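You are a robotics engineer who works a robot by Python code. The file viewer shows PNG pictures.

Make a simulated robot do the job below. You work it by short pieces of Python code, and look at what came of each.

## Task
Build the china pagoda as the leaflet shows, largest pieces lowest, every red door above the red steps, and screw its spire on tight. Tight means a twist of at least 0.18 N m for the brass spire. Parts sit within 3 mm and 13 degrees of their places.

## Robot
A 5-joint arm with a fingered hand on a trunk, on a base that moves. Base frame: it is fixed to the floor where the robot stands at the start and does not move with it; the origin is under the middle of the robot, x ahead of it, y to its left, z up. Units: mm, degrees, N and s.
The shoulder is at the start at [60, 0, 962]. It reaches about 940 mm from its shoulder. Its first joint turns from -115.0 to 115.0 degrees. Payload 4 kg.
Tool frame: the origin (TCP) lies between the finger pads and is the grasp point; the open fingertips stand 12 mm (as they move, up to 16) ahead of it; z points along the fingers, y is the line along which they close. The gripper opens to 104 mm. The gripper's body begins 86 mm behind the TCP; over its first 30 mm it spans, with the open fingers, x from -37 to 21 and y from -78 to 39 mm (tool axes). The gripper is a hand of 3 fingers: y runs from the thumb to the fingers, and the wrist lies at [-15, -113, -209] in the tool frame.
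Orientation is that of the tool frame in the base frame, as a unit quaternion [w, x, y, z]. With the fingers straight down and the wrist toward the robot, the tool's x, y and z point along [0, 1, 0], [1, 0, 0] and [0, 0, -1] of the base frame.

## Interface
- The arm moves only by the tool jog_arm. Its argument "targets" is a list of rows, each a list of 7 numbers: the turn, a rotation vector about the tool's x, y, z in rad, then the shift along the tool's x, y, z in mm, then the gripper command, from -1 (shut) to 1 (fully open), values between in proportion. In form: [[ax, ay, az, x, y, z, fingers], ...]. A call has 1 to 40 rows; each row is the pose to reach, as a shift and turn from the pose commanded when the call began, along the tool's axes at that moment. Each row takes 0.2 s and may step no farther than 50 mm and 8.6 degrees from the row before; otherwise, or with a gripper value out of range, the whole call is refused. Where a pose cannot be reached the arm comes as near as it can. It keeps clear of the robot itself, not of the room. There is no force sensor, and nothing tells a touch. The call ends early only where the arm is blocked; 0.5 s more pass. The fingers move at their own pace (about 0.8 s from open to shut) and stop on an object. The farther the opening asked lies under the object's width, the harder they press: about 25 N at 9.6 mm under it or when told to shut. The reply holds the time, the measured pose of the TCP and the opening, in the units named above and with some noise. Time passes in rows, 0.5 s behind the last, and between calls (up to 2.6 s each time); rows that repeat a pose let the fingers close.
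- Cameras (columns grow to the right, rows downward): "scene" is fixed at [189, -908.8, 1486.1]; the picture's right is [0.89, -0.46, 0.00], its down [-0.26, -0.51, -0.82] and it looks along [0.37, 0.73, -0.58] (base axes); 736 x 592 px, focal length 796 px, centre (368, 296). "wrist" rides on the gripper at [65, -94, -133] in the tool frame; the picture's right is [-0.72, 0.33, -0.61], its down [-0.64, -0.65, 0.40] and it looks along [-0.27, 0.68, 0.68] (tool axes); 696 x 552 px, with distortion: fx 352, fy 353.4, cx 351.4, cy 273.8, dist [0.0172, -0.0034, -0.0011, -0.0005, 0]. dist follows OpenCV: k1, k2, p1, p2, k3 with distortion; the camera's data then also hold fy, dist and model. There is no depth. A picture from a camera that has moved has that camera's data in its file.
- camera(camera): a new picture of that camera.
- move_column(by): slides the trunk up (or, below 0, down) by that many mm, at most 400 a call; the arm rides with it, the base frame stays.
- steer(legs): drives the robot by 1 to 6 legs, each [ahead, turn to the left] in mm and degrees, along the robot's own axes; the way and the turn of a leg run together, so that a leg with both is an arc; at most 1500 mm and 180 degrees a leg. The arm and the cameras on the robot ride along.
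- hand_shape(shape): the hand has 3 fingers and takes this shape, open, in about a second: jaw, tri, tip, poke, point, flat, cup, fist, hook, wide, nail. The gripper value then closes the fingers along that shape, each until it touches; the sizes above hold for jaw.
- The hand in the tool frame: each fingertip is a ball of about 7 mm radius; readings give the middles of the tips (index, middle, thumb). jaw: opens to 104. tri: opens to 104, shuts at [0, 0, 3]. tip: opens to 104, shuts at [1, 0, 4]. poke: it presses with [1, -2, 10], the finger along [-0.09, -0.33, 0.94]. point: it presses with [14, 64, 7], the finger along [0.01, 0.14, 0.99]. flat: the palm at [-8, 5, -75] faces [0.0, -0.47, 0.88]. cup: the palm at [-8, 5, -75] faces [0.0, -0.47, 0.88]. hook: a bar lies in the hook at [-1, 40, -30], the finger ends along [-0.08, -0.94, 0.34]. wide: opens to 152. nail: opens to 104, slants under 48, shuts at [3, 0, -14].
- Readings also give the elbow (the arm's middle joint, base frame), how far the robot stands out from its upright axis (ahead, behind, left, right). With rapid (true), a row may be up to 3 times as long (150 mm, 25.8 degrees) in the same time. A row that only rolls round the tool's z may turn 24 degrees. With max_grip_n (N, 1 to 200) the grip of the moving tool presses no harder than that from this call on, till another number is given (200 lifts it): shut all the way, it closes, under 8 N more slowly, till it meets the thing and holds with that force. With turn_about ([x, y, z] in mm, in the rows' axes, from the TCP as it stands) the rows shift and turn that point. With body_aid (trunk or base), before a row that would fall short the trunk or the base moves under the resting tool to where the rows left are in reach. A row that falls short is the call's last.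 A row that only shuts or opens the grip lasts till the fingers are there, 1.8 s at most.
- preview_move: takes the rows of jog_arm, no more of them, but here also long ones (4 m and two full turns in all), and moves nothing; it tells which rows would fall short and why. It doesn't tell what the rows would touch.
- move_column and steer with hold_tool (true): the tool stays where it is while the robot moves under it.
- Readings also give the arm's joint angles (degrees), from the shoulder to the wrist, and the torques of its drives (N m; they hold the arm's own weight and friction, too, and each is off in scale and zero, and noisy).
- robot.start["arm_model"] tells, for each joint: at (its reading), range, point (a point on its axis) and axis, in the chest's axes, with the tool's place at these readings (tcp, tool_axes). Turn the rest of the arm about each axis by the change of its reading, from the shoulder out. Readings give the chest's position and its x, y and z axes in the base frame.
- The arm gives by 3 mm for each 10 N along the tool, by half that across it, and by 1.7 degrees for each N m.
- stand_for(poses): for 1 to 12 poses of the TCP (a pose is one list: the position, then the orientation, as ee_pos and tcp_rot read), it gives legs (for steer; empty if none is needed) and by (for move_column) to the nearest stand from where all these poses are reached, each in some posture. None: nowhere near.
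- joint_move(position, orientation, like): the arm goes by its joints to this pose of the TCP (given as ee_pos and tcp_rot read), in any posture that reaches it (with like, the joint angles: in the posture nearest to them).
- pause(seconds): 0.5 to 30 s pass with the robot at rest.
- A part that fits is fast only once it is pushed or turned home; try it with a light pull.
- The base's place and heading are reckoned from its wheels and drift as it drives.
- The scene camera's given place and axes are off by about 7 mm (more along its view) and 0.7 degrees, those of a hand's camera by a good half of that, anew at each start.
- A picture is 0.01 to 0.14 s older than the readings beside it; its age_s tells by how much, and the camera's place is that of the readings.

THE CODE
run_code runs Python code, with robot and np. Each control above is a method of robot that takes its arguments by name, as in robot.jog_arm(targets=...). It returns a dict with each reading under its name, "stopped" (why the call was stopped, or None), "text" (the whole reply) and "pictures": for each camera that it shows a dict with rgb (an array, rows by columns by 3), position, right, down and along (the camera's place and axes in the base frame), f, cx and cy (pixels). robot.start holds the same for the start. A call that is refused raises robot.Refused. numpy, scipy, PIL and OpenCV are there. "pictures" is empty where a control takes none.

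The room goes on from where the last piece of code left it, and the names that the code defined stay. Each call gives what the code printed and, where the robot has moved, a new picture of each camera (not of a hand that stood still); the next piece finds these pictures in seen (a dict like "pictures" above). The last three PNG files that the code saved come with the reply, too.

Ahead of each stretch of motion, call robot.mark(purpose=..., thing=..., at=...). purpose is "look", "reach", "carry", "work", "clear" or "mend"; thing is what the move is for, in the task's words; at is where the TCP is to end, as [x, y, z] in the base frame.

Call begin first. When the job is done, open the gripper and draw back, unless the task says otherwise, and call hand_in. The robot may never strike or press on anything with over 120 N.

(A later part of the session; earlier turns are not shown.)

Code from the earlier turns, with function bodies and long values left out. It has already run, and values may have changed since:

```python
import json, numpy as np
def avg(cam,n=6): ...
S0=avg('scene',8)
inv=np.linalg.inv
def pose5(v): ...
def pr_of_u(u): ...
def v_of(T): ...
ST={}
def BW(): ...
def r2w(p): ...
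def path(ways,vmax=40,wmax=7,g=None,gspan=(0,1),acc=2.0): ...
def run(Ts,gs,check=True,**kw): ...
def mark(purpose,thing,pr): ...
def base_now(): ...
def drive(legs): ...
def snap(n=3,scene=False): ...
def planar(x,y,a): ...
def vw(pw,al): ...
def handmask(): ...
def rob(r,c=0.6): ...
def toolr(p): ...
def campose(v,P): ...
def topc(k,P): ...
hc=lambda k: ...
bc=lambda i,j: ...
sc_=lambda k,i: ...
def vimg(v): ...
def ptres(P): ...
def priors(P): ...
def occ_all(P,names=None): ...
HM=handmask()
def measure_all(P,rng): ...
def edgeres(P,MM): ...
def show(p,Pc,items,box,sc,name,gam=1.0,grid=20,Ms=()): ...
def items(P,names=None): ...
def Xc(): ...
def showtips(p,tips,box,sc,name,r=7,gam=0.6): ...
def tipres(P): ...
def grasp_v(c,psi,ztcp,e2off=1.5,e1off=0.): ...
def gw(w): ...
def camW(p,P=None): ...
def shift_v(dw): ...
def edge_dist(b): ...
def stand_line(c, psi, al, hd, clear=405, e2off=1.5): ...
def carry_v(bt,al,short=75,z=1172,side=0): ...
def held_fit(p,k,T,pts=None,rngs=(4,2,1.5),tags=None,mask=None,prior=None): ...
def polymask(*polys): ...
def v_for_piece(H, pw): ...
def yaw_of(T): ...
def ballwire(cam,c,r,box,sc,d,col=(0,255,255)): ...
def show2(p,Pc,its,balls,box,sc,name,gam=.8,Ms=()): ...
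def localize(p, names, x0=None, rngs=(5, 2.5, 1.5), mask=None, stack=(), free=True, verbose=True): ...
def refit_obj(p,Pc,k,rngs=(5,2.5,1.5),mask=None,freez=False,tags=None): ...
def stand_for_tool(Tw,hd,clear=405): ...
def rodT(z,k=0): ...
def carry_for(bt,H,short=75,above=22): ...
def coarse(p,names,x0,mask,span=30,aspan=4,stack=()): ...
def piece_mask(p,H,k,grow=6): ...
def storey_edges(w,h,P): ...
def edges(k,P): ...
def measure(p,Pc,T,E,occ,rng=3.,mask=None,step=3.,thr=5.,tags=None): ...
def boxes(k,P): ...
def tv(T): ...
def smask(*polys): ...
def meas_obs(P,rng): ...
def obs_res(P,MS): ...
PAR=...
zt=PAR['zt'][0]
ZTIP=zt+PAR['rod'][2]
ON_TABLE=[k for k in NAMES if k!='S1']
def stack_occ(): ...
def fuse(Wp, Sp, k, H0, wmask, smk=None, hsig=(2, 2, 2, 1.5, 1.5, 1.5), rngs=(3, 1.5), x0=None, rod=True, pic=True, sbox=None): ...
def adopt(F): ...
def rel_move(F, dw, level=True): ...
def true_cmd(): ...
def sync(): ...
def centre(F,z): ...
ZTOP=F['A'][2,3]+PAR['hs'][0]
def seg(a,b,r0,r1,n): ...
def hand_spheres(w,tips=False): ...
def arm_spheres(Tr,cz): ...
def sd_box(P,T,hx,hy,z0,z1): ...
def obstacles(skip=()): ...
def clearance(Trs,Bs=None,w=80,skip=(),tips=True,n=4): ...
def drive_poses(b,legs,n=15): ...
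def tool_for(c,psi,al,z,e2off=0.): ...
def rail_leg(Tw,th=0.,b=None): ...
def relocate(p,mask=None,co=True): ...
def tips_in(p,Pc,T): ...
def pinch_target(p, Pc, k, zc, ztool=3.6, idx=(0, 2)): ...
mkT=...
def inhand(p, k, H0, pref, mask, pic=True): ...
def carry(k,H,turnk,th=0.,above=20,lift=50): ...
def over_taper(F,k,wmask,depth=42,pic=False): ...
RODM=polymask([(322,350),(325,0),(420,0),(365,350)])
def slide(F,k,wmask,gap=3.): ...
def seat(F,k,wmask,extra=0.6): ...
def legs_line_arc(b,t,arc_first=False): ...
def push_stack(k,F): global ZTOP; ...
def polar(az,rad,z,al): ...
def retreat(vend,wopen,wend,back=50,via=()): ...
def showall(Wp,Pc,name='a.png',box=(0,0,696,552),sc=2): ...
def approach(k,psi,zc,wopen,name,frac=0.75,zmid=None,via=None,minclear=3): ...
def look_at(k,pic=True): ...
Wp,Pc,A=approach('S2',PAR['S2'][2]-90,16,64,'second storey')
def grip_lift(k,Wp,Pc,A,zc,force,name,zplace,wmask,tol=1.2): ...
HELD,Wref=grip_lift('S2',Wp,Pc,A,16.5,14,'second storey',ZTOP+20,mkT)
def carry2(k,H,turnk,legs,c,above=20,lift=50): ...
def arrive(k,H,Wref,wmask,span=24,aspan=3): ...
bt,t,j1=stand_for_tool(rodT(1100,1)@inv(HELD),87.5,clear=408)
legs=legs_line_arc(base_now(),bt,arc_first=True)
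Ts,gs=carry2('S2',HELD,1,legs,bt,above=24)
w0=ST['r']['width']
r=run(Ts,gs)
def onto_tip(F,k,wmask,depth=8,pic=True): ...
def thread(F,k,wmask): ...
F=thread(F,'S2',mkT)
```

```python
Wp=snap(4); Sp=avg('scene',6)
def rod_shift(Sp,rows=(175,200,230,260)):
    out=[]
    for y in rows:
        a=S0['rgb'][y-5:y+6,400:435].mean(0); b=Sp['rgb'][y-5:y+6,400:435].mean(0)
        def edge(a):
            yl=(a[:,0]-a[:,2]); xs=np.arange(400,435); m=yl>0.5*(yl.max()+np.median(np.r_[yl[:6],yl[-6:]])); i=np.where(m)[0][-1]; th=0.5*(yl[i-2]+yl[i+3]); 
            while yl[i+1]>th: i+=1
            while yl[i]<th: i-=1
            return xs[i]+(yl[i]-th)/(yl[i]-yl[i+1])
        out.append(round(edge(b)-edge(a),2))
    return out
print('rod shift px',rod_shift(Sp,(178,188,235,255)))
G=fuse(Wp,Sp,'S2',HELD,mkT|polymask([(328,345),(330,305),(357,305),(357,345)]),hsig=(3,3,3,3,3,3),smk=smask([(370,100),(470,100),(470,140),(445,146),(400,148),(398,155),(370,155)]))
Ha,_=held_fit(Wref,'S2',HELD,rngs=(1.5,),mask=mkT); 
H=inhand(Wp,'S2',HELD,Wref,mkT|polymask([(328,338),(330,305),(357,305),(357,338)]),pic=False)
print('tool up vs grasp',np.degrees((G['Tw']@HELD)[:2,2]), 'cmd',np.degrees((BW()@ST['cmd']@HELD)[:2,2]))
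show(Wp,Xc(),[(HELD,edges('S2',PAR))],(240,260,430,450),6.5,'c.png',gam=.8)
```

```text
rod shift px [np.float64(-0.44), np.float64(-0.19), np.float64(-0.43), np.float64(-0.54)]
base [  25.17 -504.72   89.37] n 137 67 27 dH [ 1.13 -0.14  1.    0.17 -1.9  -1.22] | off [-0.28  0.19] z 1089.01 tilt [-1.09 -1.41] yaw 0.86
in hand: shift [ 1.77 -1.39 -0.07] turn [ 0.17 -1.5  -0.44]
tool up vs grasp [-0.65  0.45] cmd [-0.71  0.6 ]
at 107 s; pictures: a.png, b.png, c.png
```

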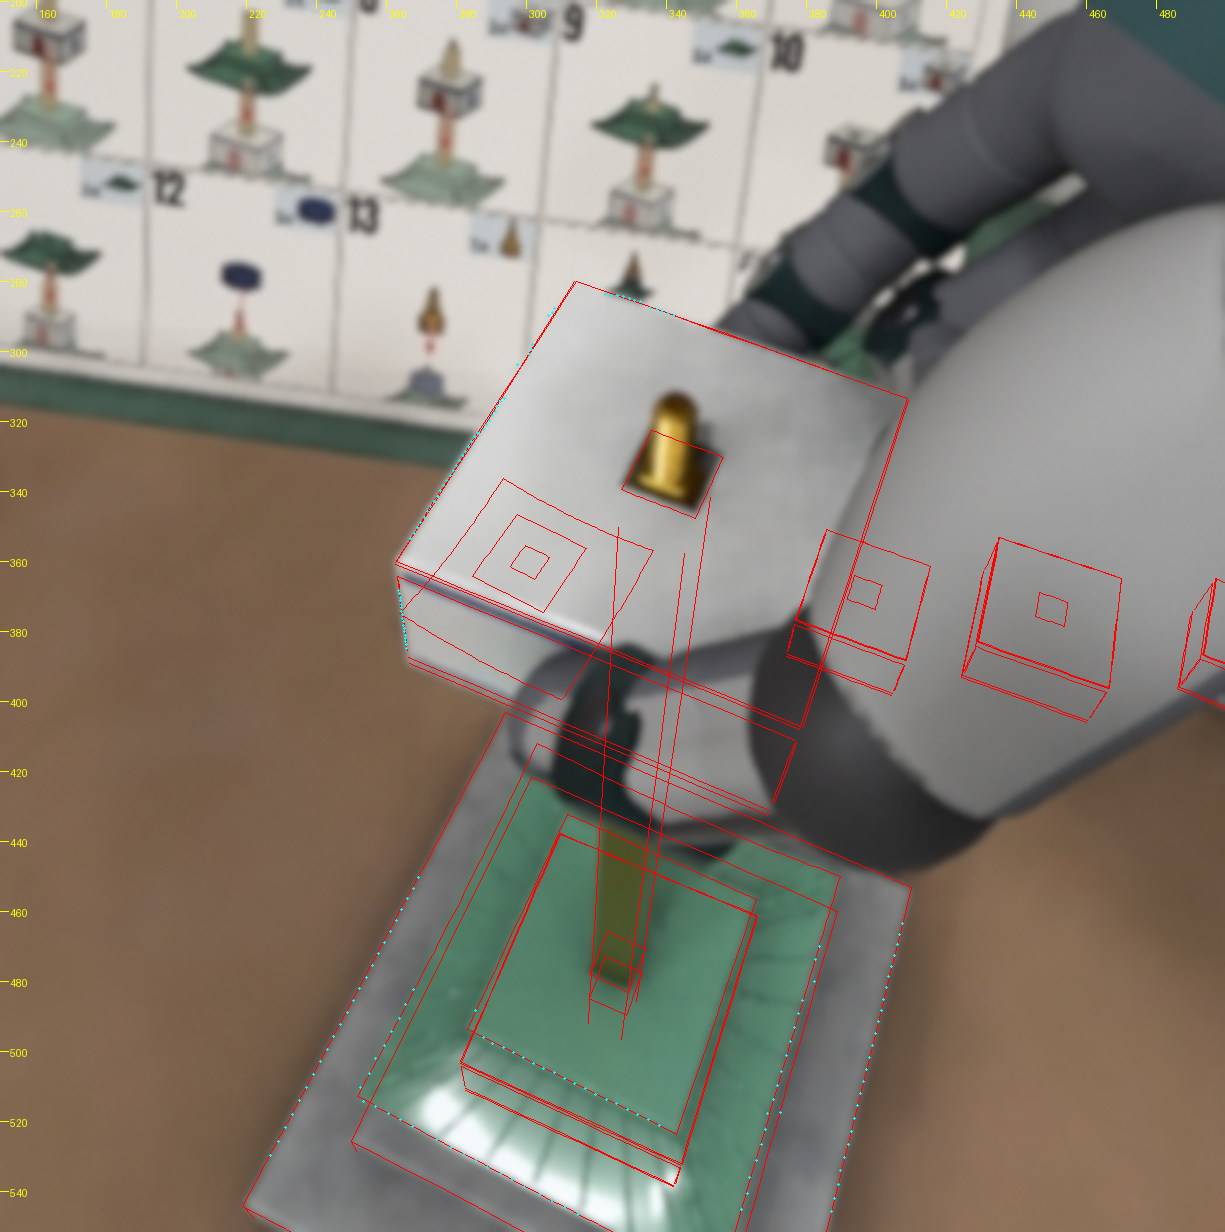

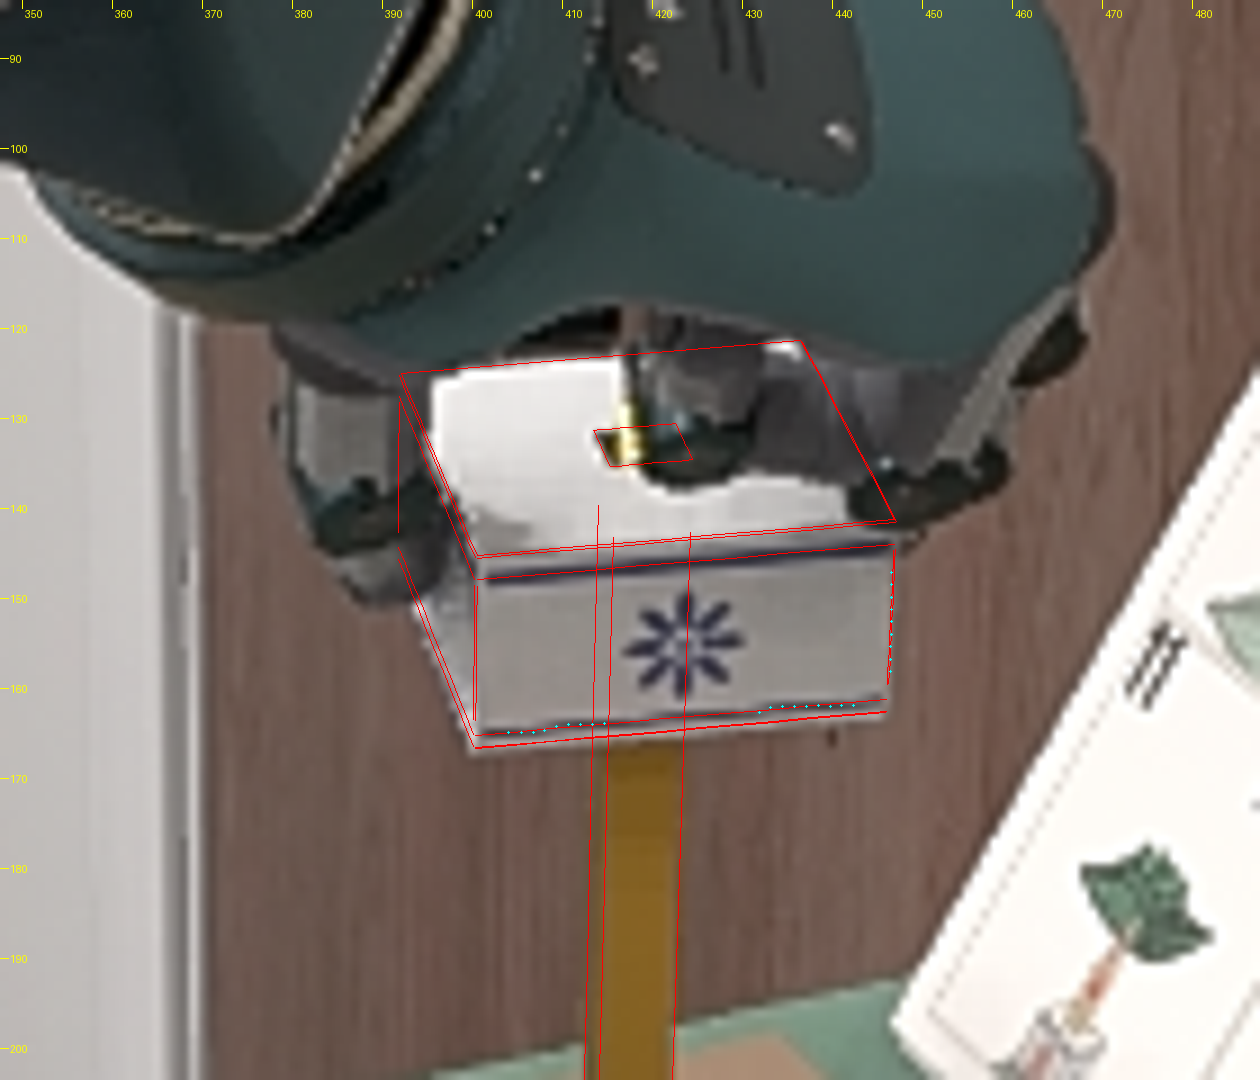

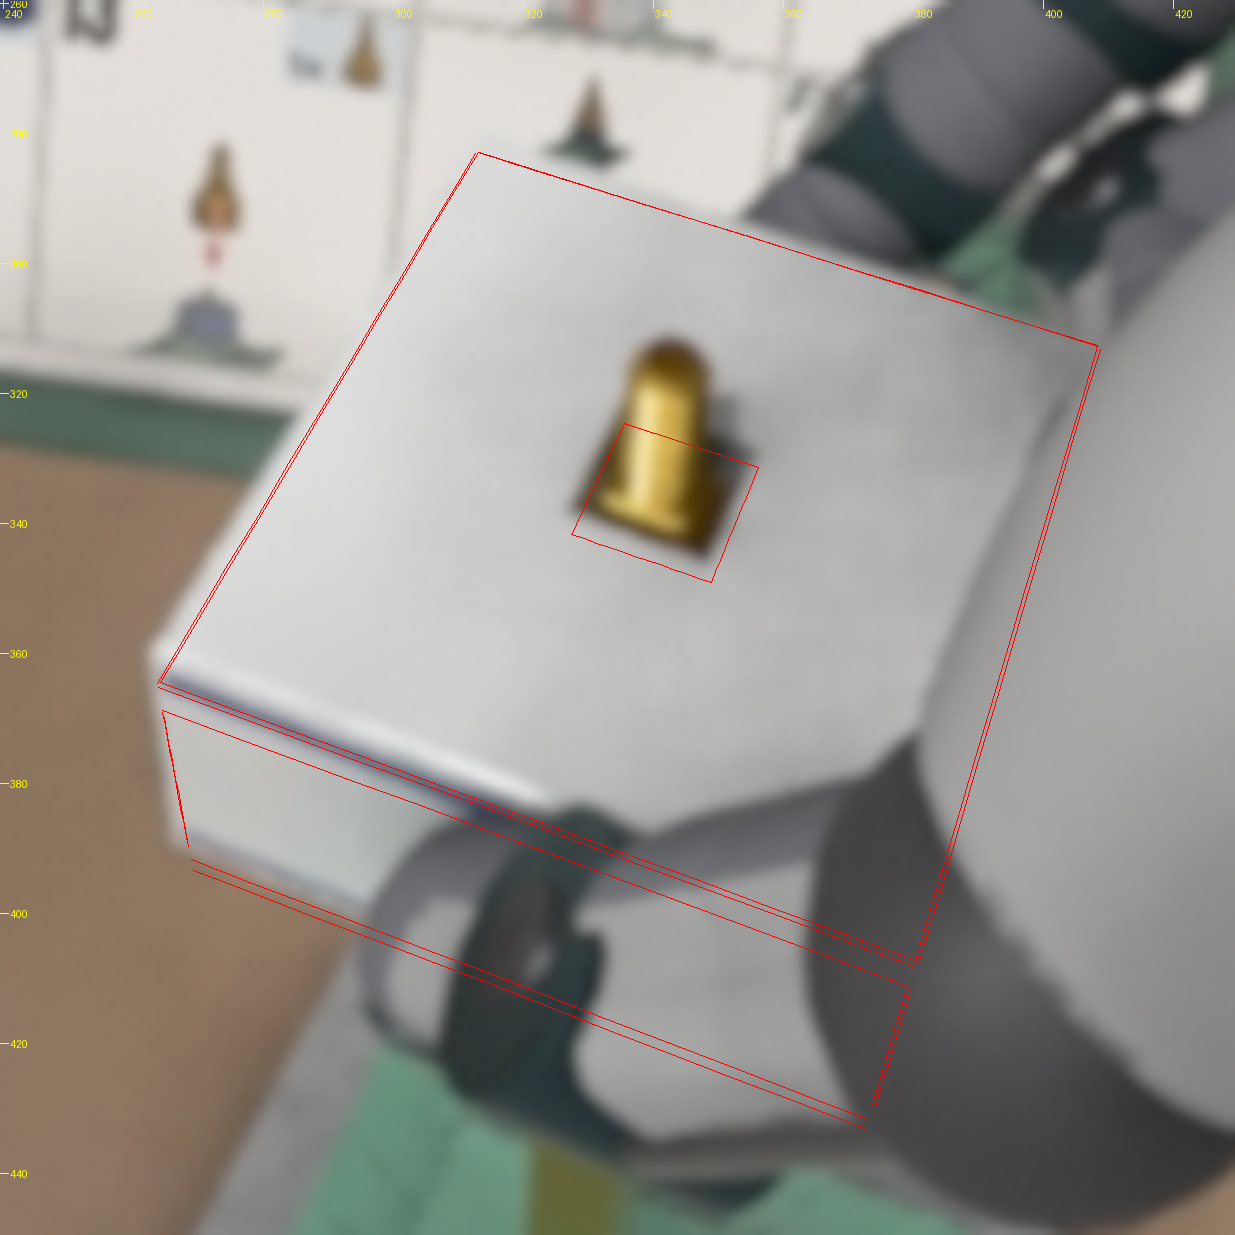

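```python
adopt(G)
p=(ST['cmd']@HELD)[:3,3]+BW()[:3,:3].T@np.array([1.2,0.8,2.5])
def v_at(H,p,u=None):
    v=np.r_[p,pr_of_u(H[:3,2] if u is None else u)]
    for i in range(6): v[:3]+=p-(pose5(v)@H)[:3,3]
    return v
v1=v_at(HELD,p)
Ts=[pose5(v1)]*2+[pose5(v1-[0,0,d,0,0]) for d in(2,6,11,17,23,28)]
r=run(Ts,[-1]*len(Ts)); print(r['joint torques'])
Wp=snap(); Sp=avg('scene',3)
G=fuse(Wp,Sp,'S2',HELD,mkT|RODM,hsig=(1,1,1,.7,.7,.7),pic=False); H=inhand(Wp,'S2',HELD,Wref,mkT|RODM,pic=False)
show(Wp,Xc(),[(HELD,edges('S2',PAR))],(240,240,430,450),5,'c.png',gam=.8)
```

```text
t 109.5 stop None tcpW [ 633.1  -185.76 1079.4 ] err [-1.8  -0.04 -0.49] [-0.19 -0.09 -0.13] w 45.1 q [69.5 16.4 85.4 28.3 50.3] cz 962.4
[-0.17, -15.62, 1.4, -9.02, -0.13, -1.08, 0.06]
base [  23.87 -505.87   89.46] n 147 91 104 dH [ 0.08 -0.05  0.04  0.48  0.03  0.52] | off [ 0.16 -0.15] z 1060.91 tilt [0.22 0.01] yaw 2.2
in hand: shift [-1.27  1.    3.73] turn [-0.58  0.06  0.25]
at 109 s; pictures: scene, wrist, c.png
```

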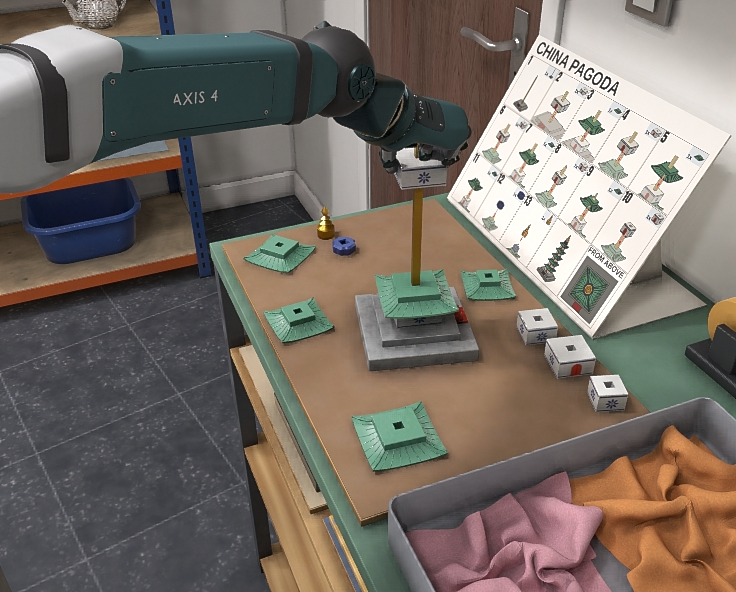

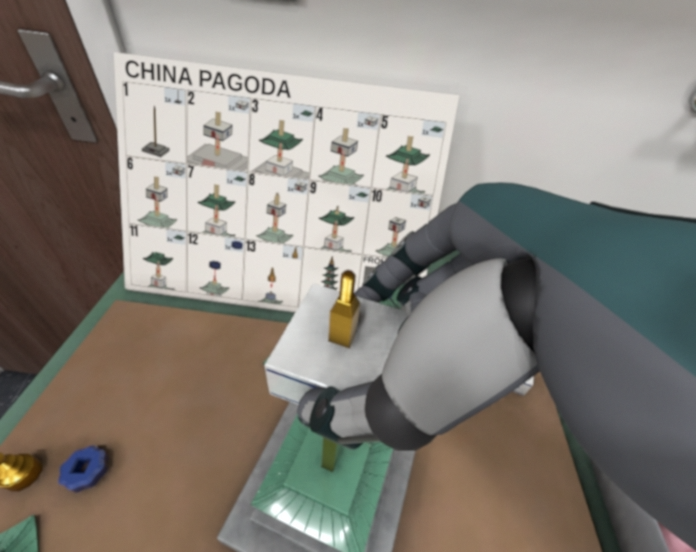

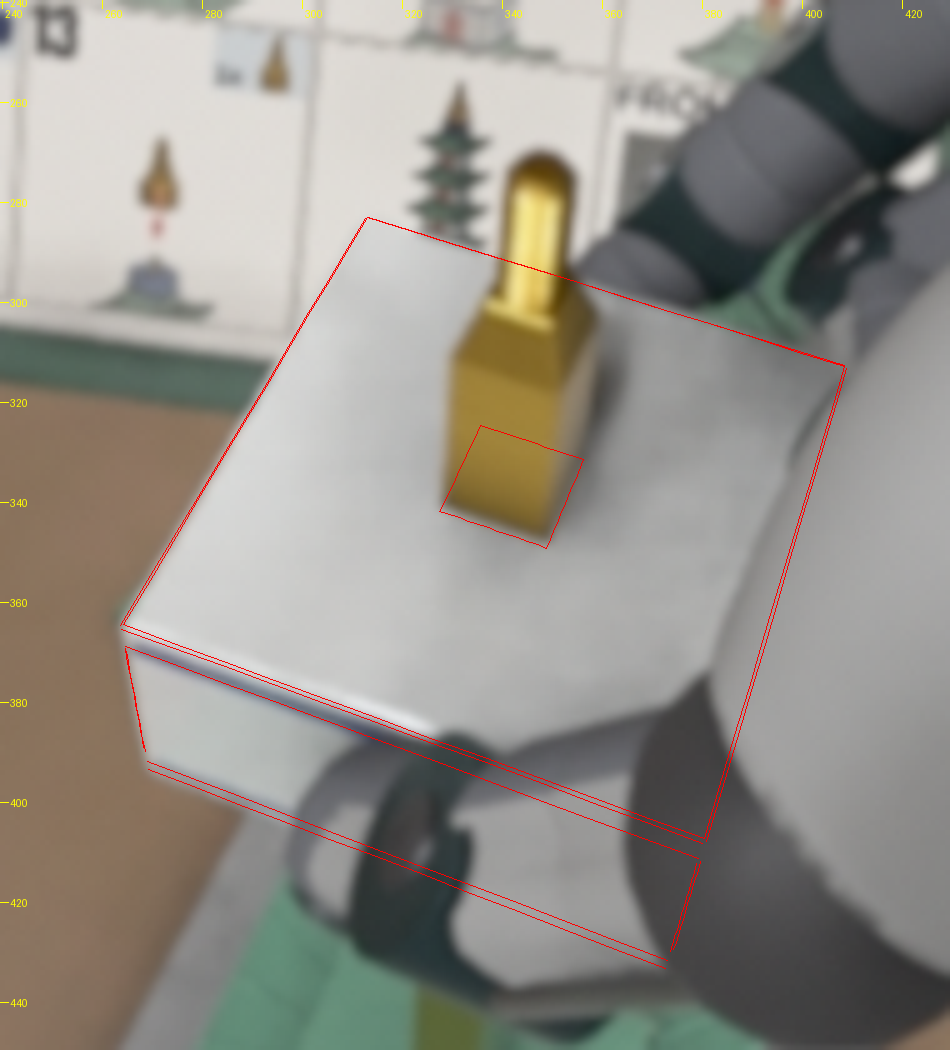

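```python
F=G
def slide(F,k,wmask,H,gap=2.5,seg=85):
    dz=ZTOP+gap-F['A'][2,3]; n=max(1,int(np.ceil(-dz/seg))); te=ST['r']['joint torques']
    for i in range(n):
        Ts,gs=path([shift_v([0,0,dz/n])],vmax=20,acc=1.5); r=run(Ts,gs); print(r['joint torques'])
        if r['joint torques'][5]>te[5]+0.45: print('DRAG'); break
    Wp=snap(); G=fuse(Wp,None,k,H,wmask|RODM,hsig=(.7,.7,.7,.4,.4,.4)); G['W']=Wp; return G
F=slide(F,'S2',mkT,HELD); print('seat',ZTOP)
```

```text
t 111.0 stop None tcpW [ 631.65 -185.05 1006.1 ] err [-0.88  1.68 -0.09] [-0.07 -0.04 -0.19] w 45.0 q [69.4 18.9 94.2 17.  50.4] cz 962.4
[-0.64, -16.44, 1.28, -8.07, -0.11, -0.74, 0.0]
t 112.5 stop None tcpW [ 632.46 -186.31  932.5 ] err [-2.14  0.75  0.01] [-0.14 -0.2  -0.05] w 45.1 q [69.5 23.6 99.9  6.7 50.3] cz 962.4
[-0.57, -16.6, 1.46, -7.83, -0.12, -0.94, 0.05]
base [  25.6  -506.16   89.53] n 460 97 0 dH [ 0.42 -0.17  0.23  0.53 -0.18 -0.34] | off [0.33 0.4 ] z 913.8 tilt [ 0.32 -0.2 ] yaw 1.39
seat 911.0129433690607
at 112 s; pictures: scene, wrist, a.png
```

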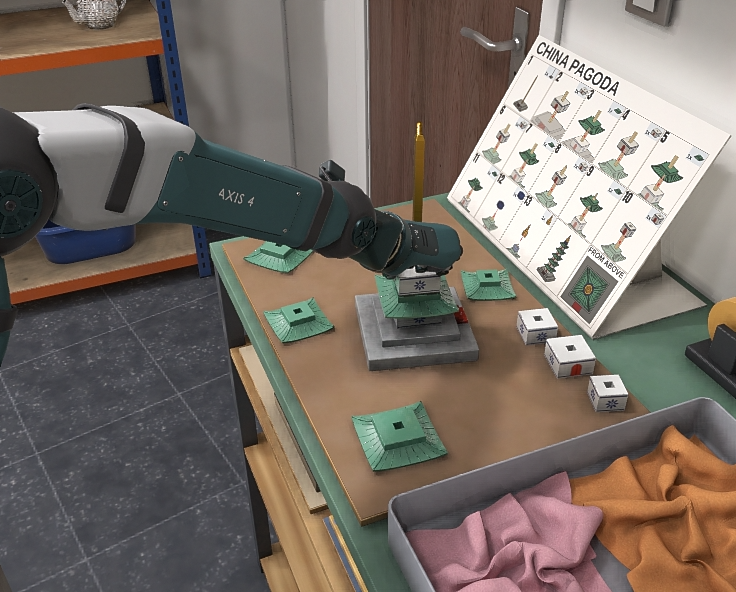

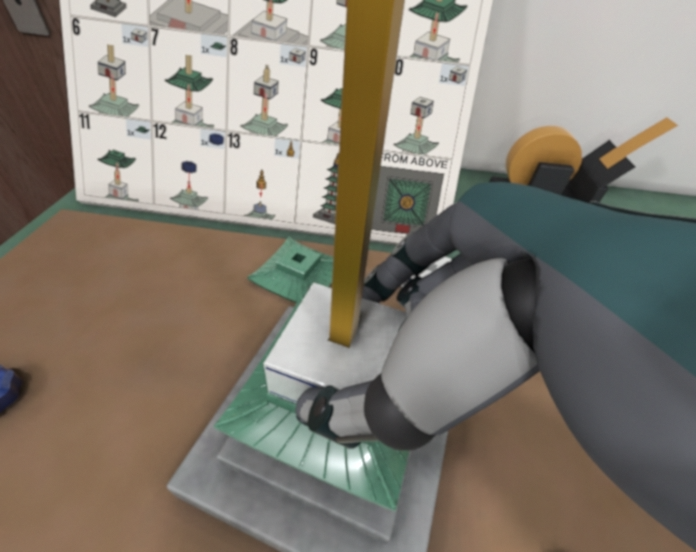

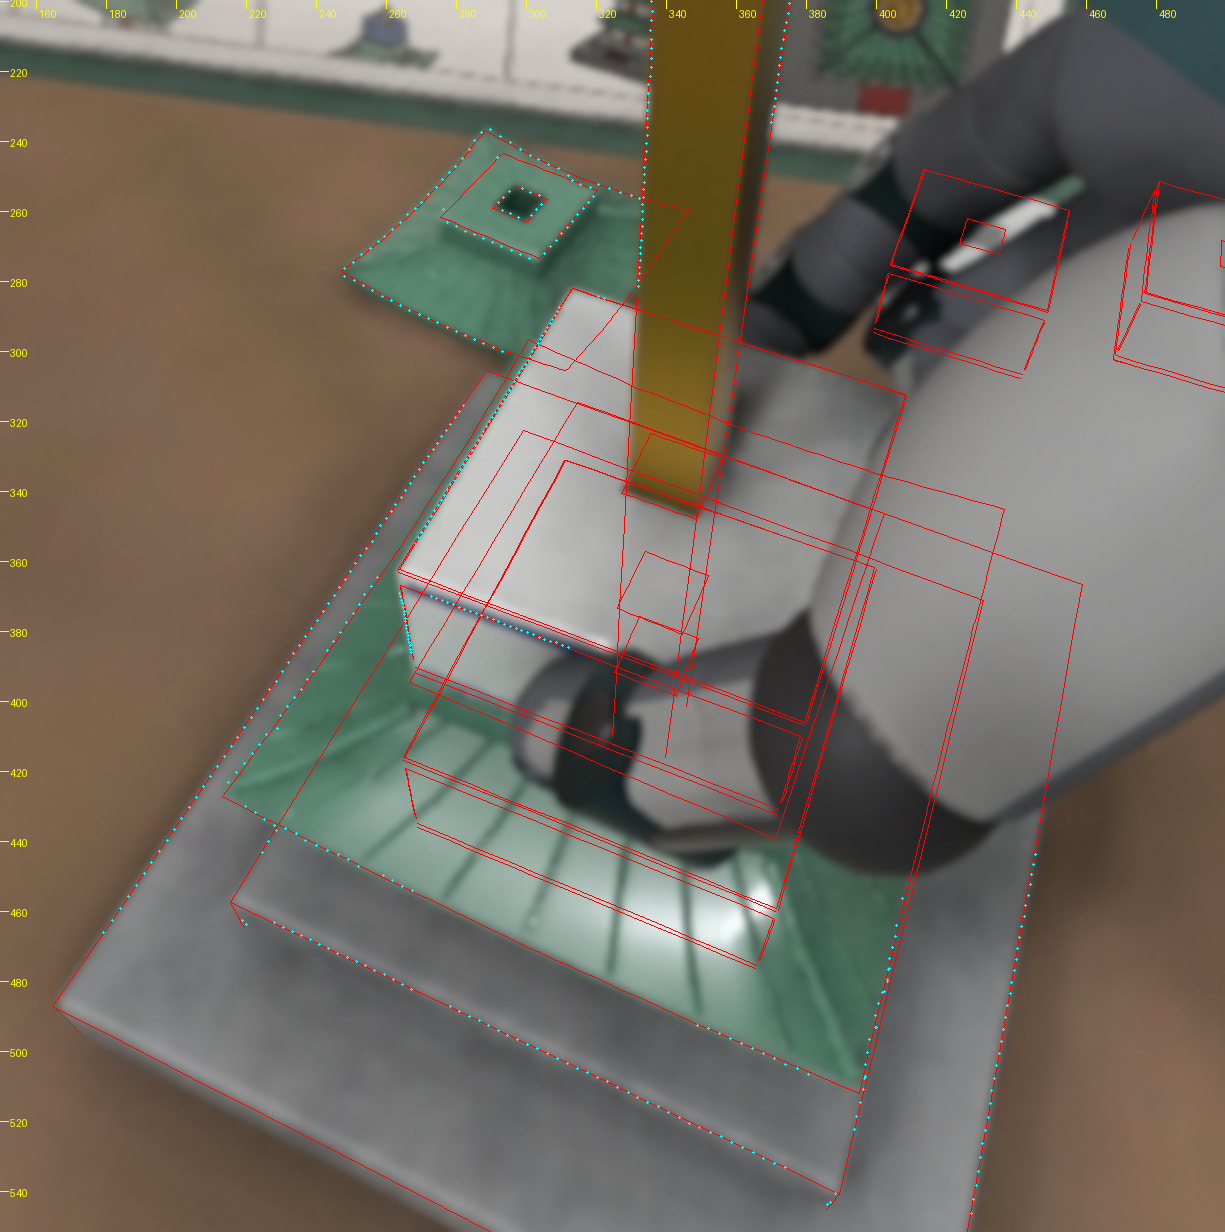

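```python
F=seat(F,'S2',mkT,extra=0.5); adopt(F); assert abs(F['A'][2,3]-ZTOP)<1.8; push_stack('S2',F)
Tg=tool_for(PAR['R2'],PAR['R2'][2],33,zt+19.5,2.2); legs,c=rail_leg(Tg,-4.5)
vg=v_of(inv(planar(*c))@Tg); ve=vg.copy(); ve[2]=975; print(vg,r2w(ve))
Ts,gs=retreat(ve,66,60)
cl=clearance(Ts[2:],w=66,skip=('S2',)); Bs=drive_poses(base_now(),legs,25); cl2=clearance([Ts[-1]]*len(Bs),Bs,w=66); assert min(cl,cl2)>12
mark('clear','second storey',ve[:3]); run(Ts,gs)
robot.mark(purpose='reach',thing='second roof',at=[517,-341,852])
drive(legs); sync(); Wp=snap(); Pc=relocate(Wp); showall(Wp,Pc)
```

```text
t 112.9 stop None tcpW [ 631.83 -185.37  930.  ] err [-1.24  1.02  0.8 ] [-0.15  0.04 -0.21] w 45.4 q [ 69.5  23.9 100.    6.2  50.3] cz 962.5
[-0.98, -15.01, 1.45, -7.57, -0.15, -0.62, 0.02] [-0.57, -16.6, 1.46, -7.83, -0.12, -0.94, 0.05]
base [  24.92 -505.65   89.48] n 453 98 0 dH [ 0.15  0.23  0.32  0.03 -0.12 -0.  ] | off [0.14 0.46] z 911.68 tilt [ 0.22 -0.34] yaw 1.42
leg -168 -4.5 to [  16.81 -673.26   84.98] edge 376 wrist dist 397 joint1 60.1
[ 372.12 -469.43  852.19   42.05   47.18] [ 497.72 -137.82  975.  ]
clear [('rod', 9.0, 2, 43), ('R1', 32.8, 0, 47), ('S1', 50.8, 0, 47), ('base', 73.9, 0, 47)] reach 501
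clear [('S2', 55.2, 6, 47), ('rod', 59.4, 4, 23), ('R1', 67.1, 7, 47), ('S1', 83.7, 7, 47)] reach 435
Traceback (most recent call last):
  File "code58", line 6, in <module>
    cl=clearance(Ts[2:],w=66,skip=('S2',)); Bs=drive_poses(base_now(),legs,25); cl2=clearance([Ts[-1]]*len(Bs),Bs,w=66); assert min(cl,cl2)>12
                                                                                                                                ^^^^^^^^^^^^^^
AssertionError
at 113 s; pictures: scene, wrist
```

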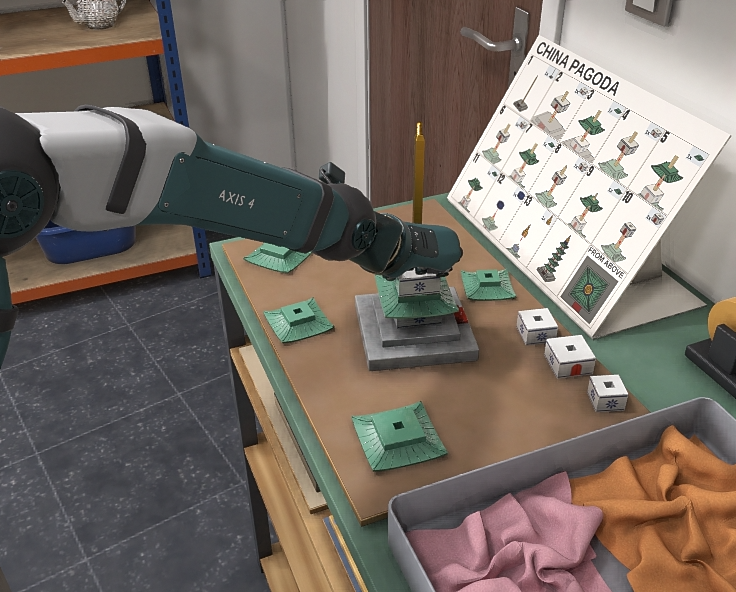

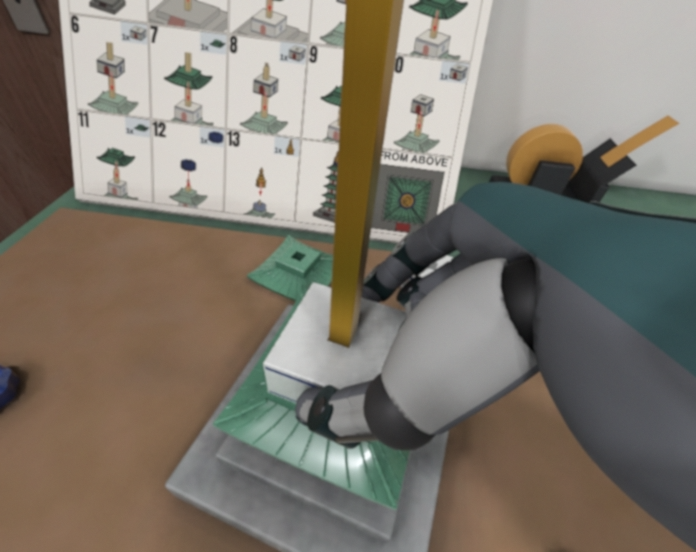

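```python
ve=vw([505,-255,975],33)
Ts,gs=retreat(ve,66,60)
cl=clearance(Ts[2:],w=66,skip=('S2',)); Bs=drive_poses(base_now(),legs,25); cl2=clearance([Ts[-1]]*len(Bs),Bs,w=66); assert min(cl,cl2)>12
mark('clear','second storey',ve[:3]); run(Ts,gs)
robot.mark(purpose='reach',thing='second roof',at=[517,-341,852])
drive(legs); sync(); Wp=snap(); Pc=relocate(Wp); showall(Wp,Pc)
```

```text
clear [('rod', 23.1, 0, 39), ('R1', 31.5, 0, 47), ('S1', 49.7, 0, 47), ('base', 73.1, 0, 47)] reach 503
clear [('bin', 72.7, 24, 47), ('S2', 82.1, 0, 43), ('R1', 89.2, 0, 43), ('rod', 100.8, 0, 43)] reach 392
t 115.8 stop None tcpW [ 505.63 -255.26  975.7 ] err [-0.39 -0.29  0.7 ] [-0.12  0.05  0.06] w 59.3 q [ 72.   -1.3 123.8   9.5  47.1] cz 962.4
aim [  17.11 -673.08   84.97] odo [  15.82 -668.41   84.53] stop None
t 117.4 stop None tcpW [ 516.58 -461.21  976.8 ] err [-1.03 -0.96  1.8 ] [-0.12  0.01  0.07] w 59.3 q [ 71.9  -1.3 123.8   9.5  47.1] cz 962.7
sync [ 0.14 -0.54  0.37] 0.35
coarse [-1.95  2.67  0.08] [-15.2 -15.2 -15.2 -15.2 -15.2]
loc [  15.47 -667.05   84.65] noise [-0.18 -0.    0.28  0.11  0.03  0.07] n 471 med 0.185
at 117 s; pictures: scene, wrist, a.png
```

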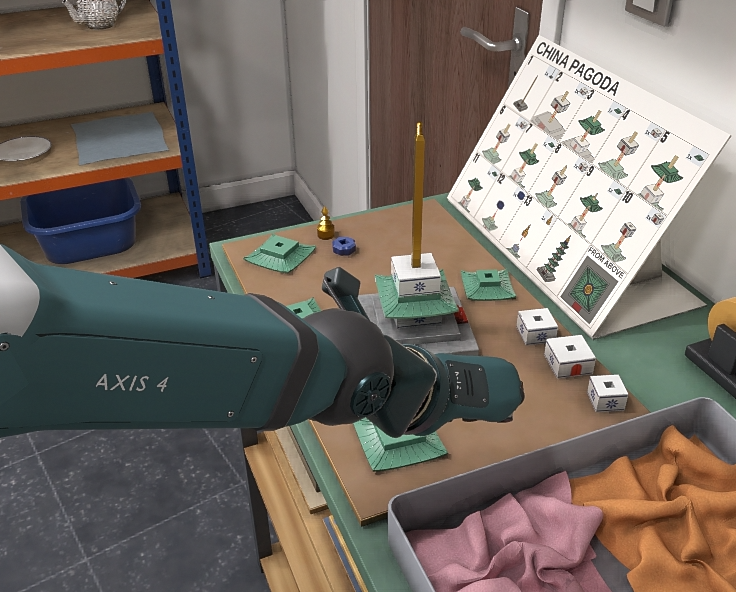

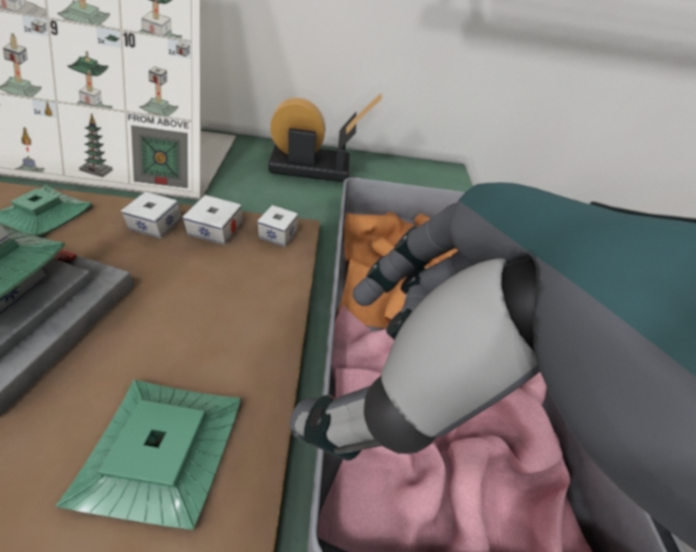

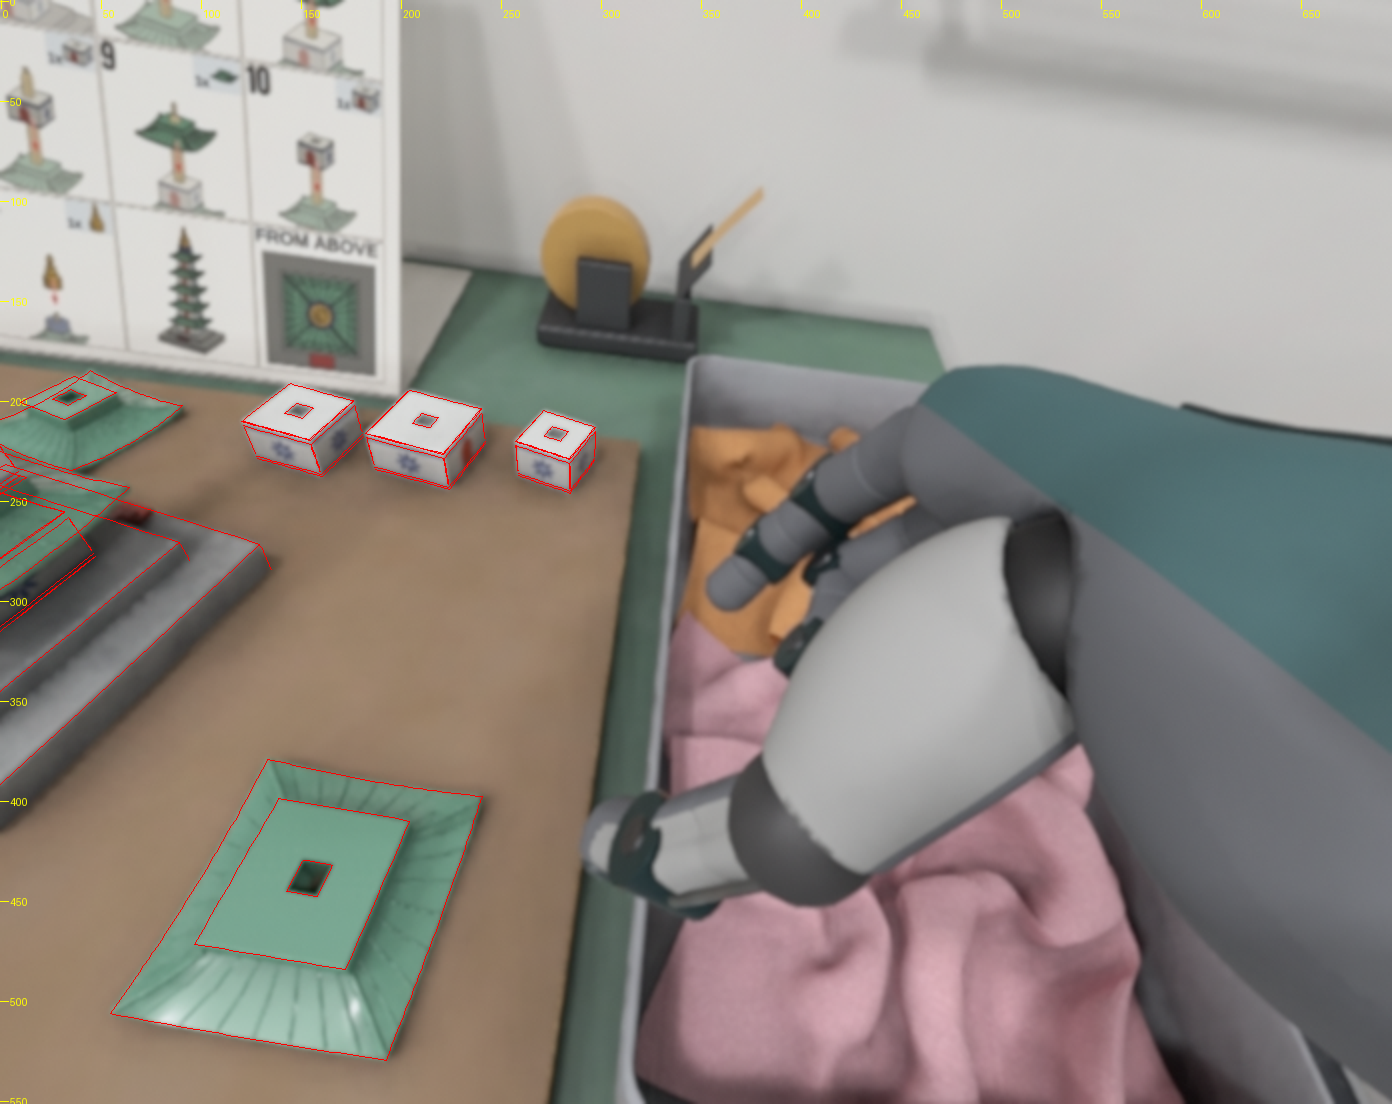

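```python
Wp,Pc,A=approach('R2',PAR['R2'][2],16.8,59.3,'second roof',frac=0.7,zmid=935)
```

```text
alpha 32.1965760239803 [ 60.33  18.49 122.3   -8.26  46.29]
clear [('table', 3.8, 8, 47), ('bin', 39.8, 8, 6), ('base', 99.7, 8, 43), ('R1', 125.0, 5, 43), ('S1', 140.4, 5, 43)] reach 409
t 119.7 stop None tcpW [ 517.85 -343.59  853.9 ] err [-0.3  -0.8   1.21] [ 0.01 -0.11  0.  ] w 59.3 q [ 60.4  18.3 122.3  -8.   46.3] cz 962.7
loc [  14.04 -665.22   84.56] noise [-0.07 -0.    0.12  0.08  0.07  0.05] n 606 med 0.201
R2 [ 517.43 -341.52  -11.      0.03] n 373 med 0.195
tips on part [ 36.82   0.29  17.27 -38.38   0.06  18.5 ]
at 120 s; pictures: scene, wrist, a.png
```

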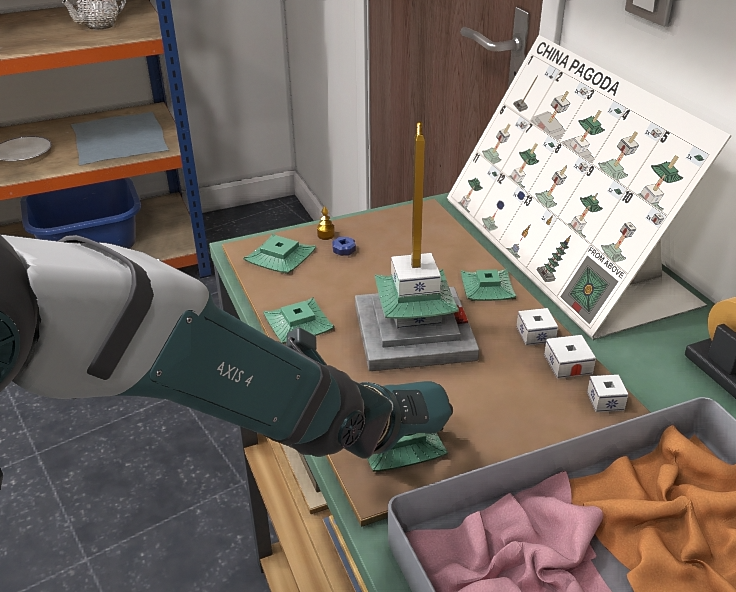

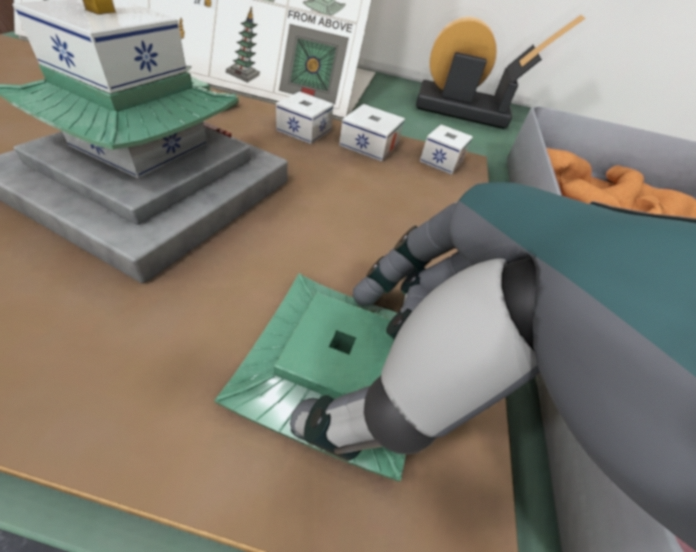

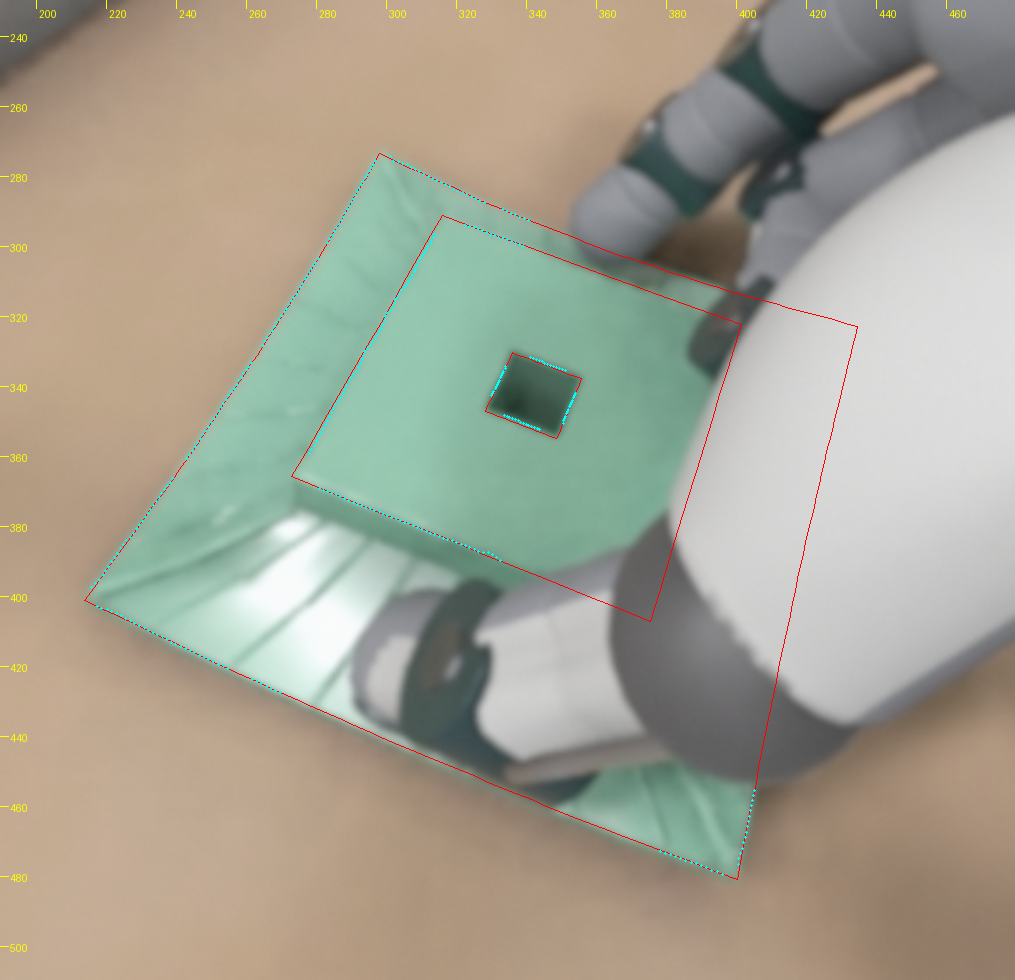

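```python
mkT=polymask([(696,200),(450,190),(400,235),(340,290),(345,318),(392,322),(374,364),(332,370),(292,384),(288,428),(350,453),(420,455),(540,385),(600,552),(696,552)])
HELD,Wref=grip_lift('R2',Wp,Pc,A,16.2,12,'second roof',ZTOP+20,mkT,tol=0.7)
```

```text
corr [ 1.24 -0.34 -1.34]
t 121.6 stop None tcpW [ 517.08 -343.78  853.4 ] err [-0.67  0.05  2.05] [-0.19 -0.04 -0.06] w 42.9 q [ 60.5  18.5 122.3  -8.4  46.1] cz 962.8
loc [  15.28 -666.77   84.62] noise [-0.06 -0.    0.09  0.07 -0.08  0.05] n 601 med 0.278
R2 [ 517.3  -341.47  -10.76   -0.07] n 382 med 0.216
tips on part [ 29.14   0.39  16.86 -29.96  -0.56  17.42]
t 123.1 stop None tcpW [ 517.9  -343.42  865.8 ] err [ 0.31  0.57 -0.55] [ 0.03 -0.13  0.01] w 41.1 q [ 60.5  16.6 121.9  -5.9  46.2] cz 962.7
in hand: shift [-0.12 -0.56 -0.44] turn [-0.1   0.48 -0.32]
at 123 s; pictures: scene, wrist, a.png
```

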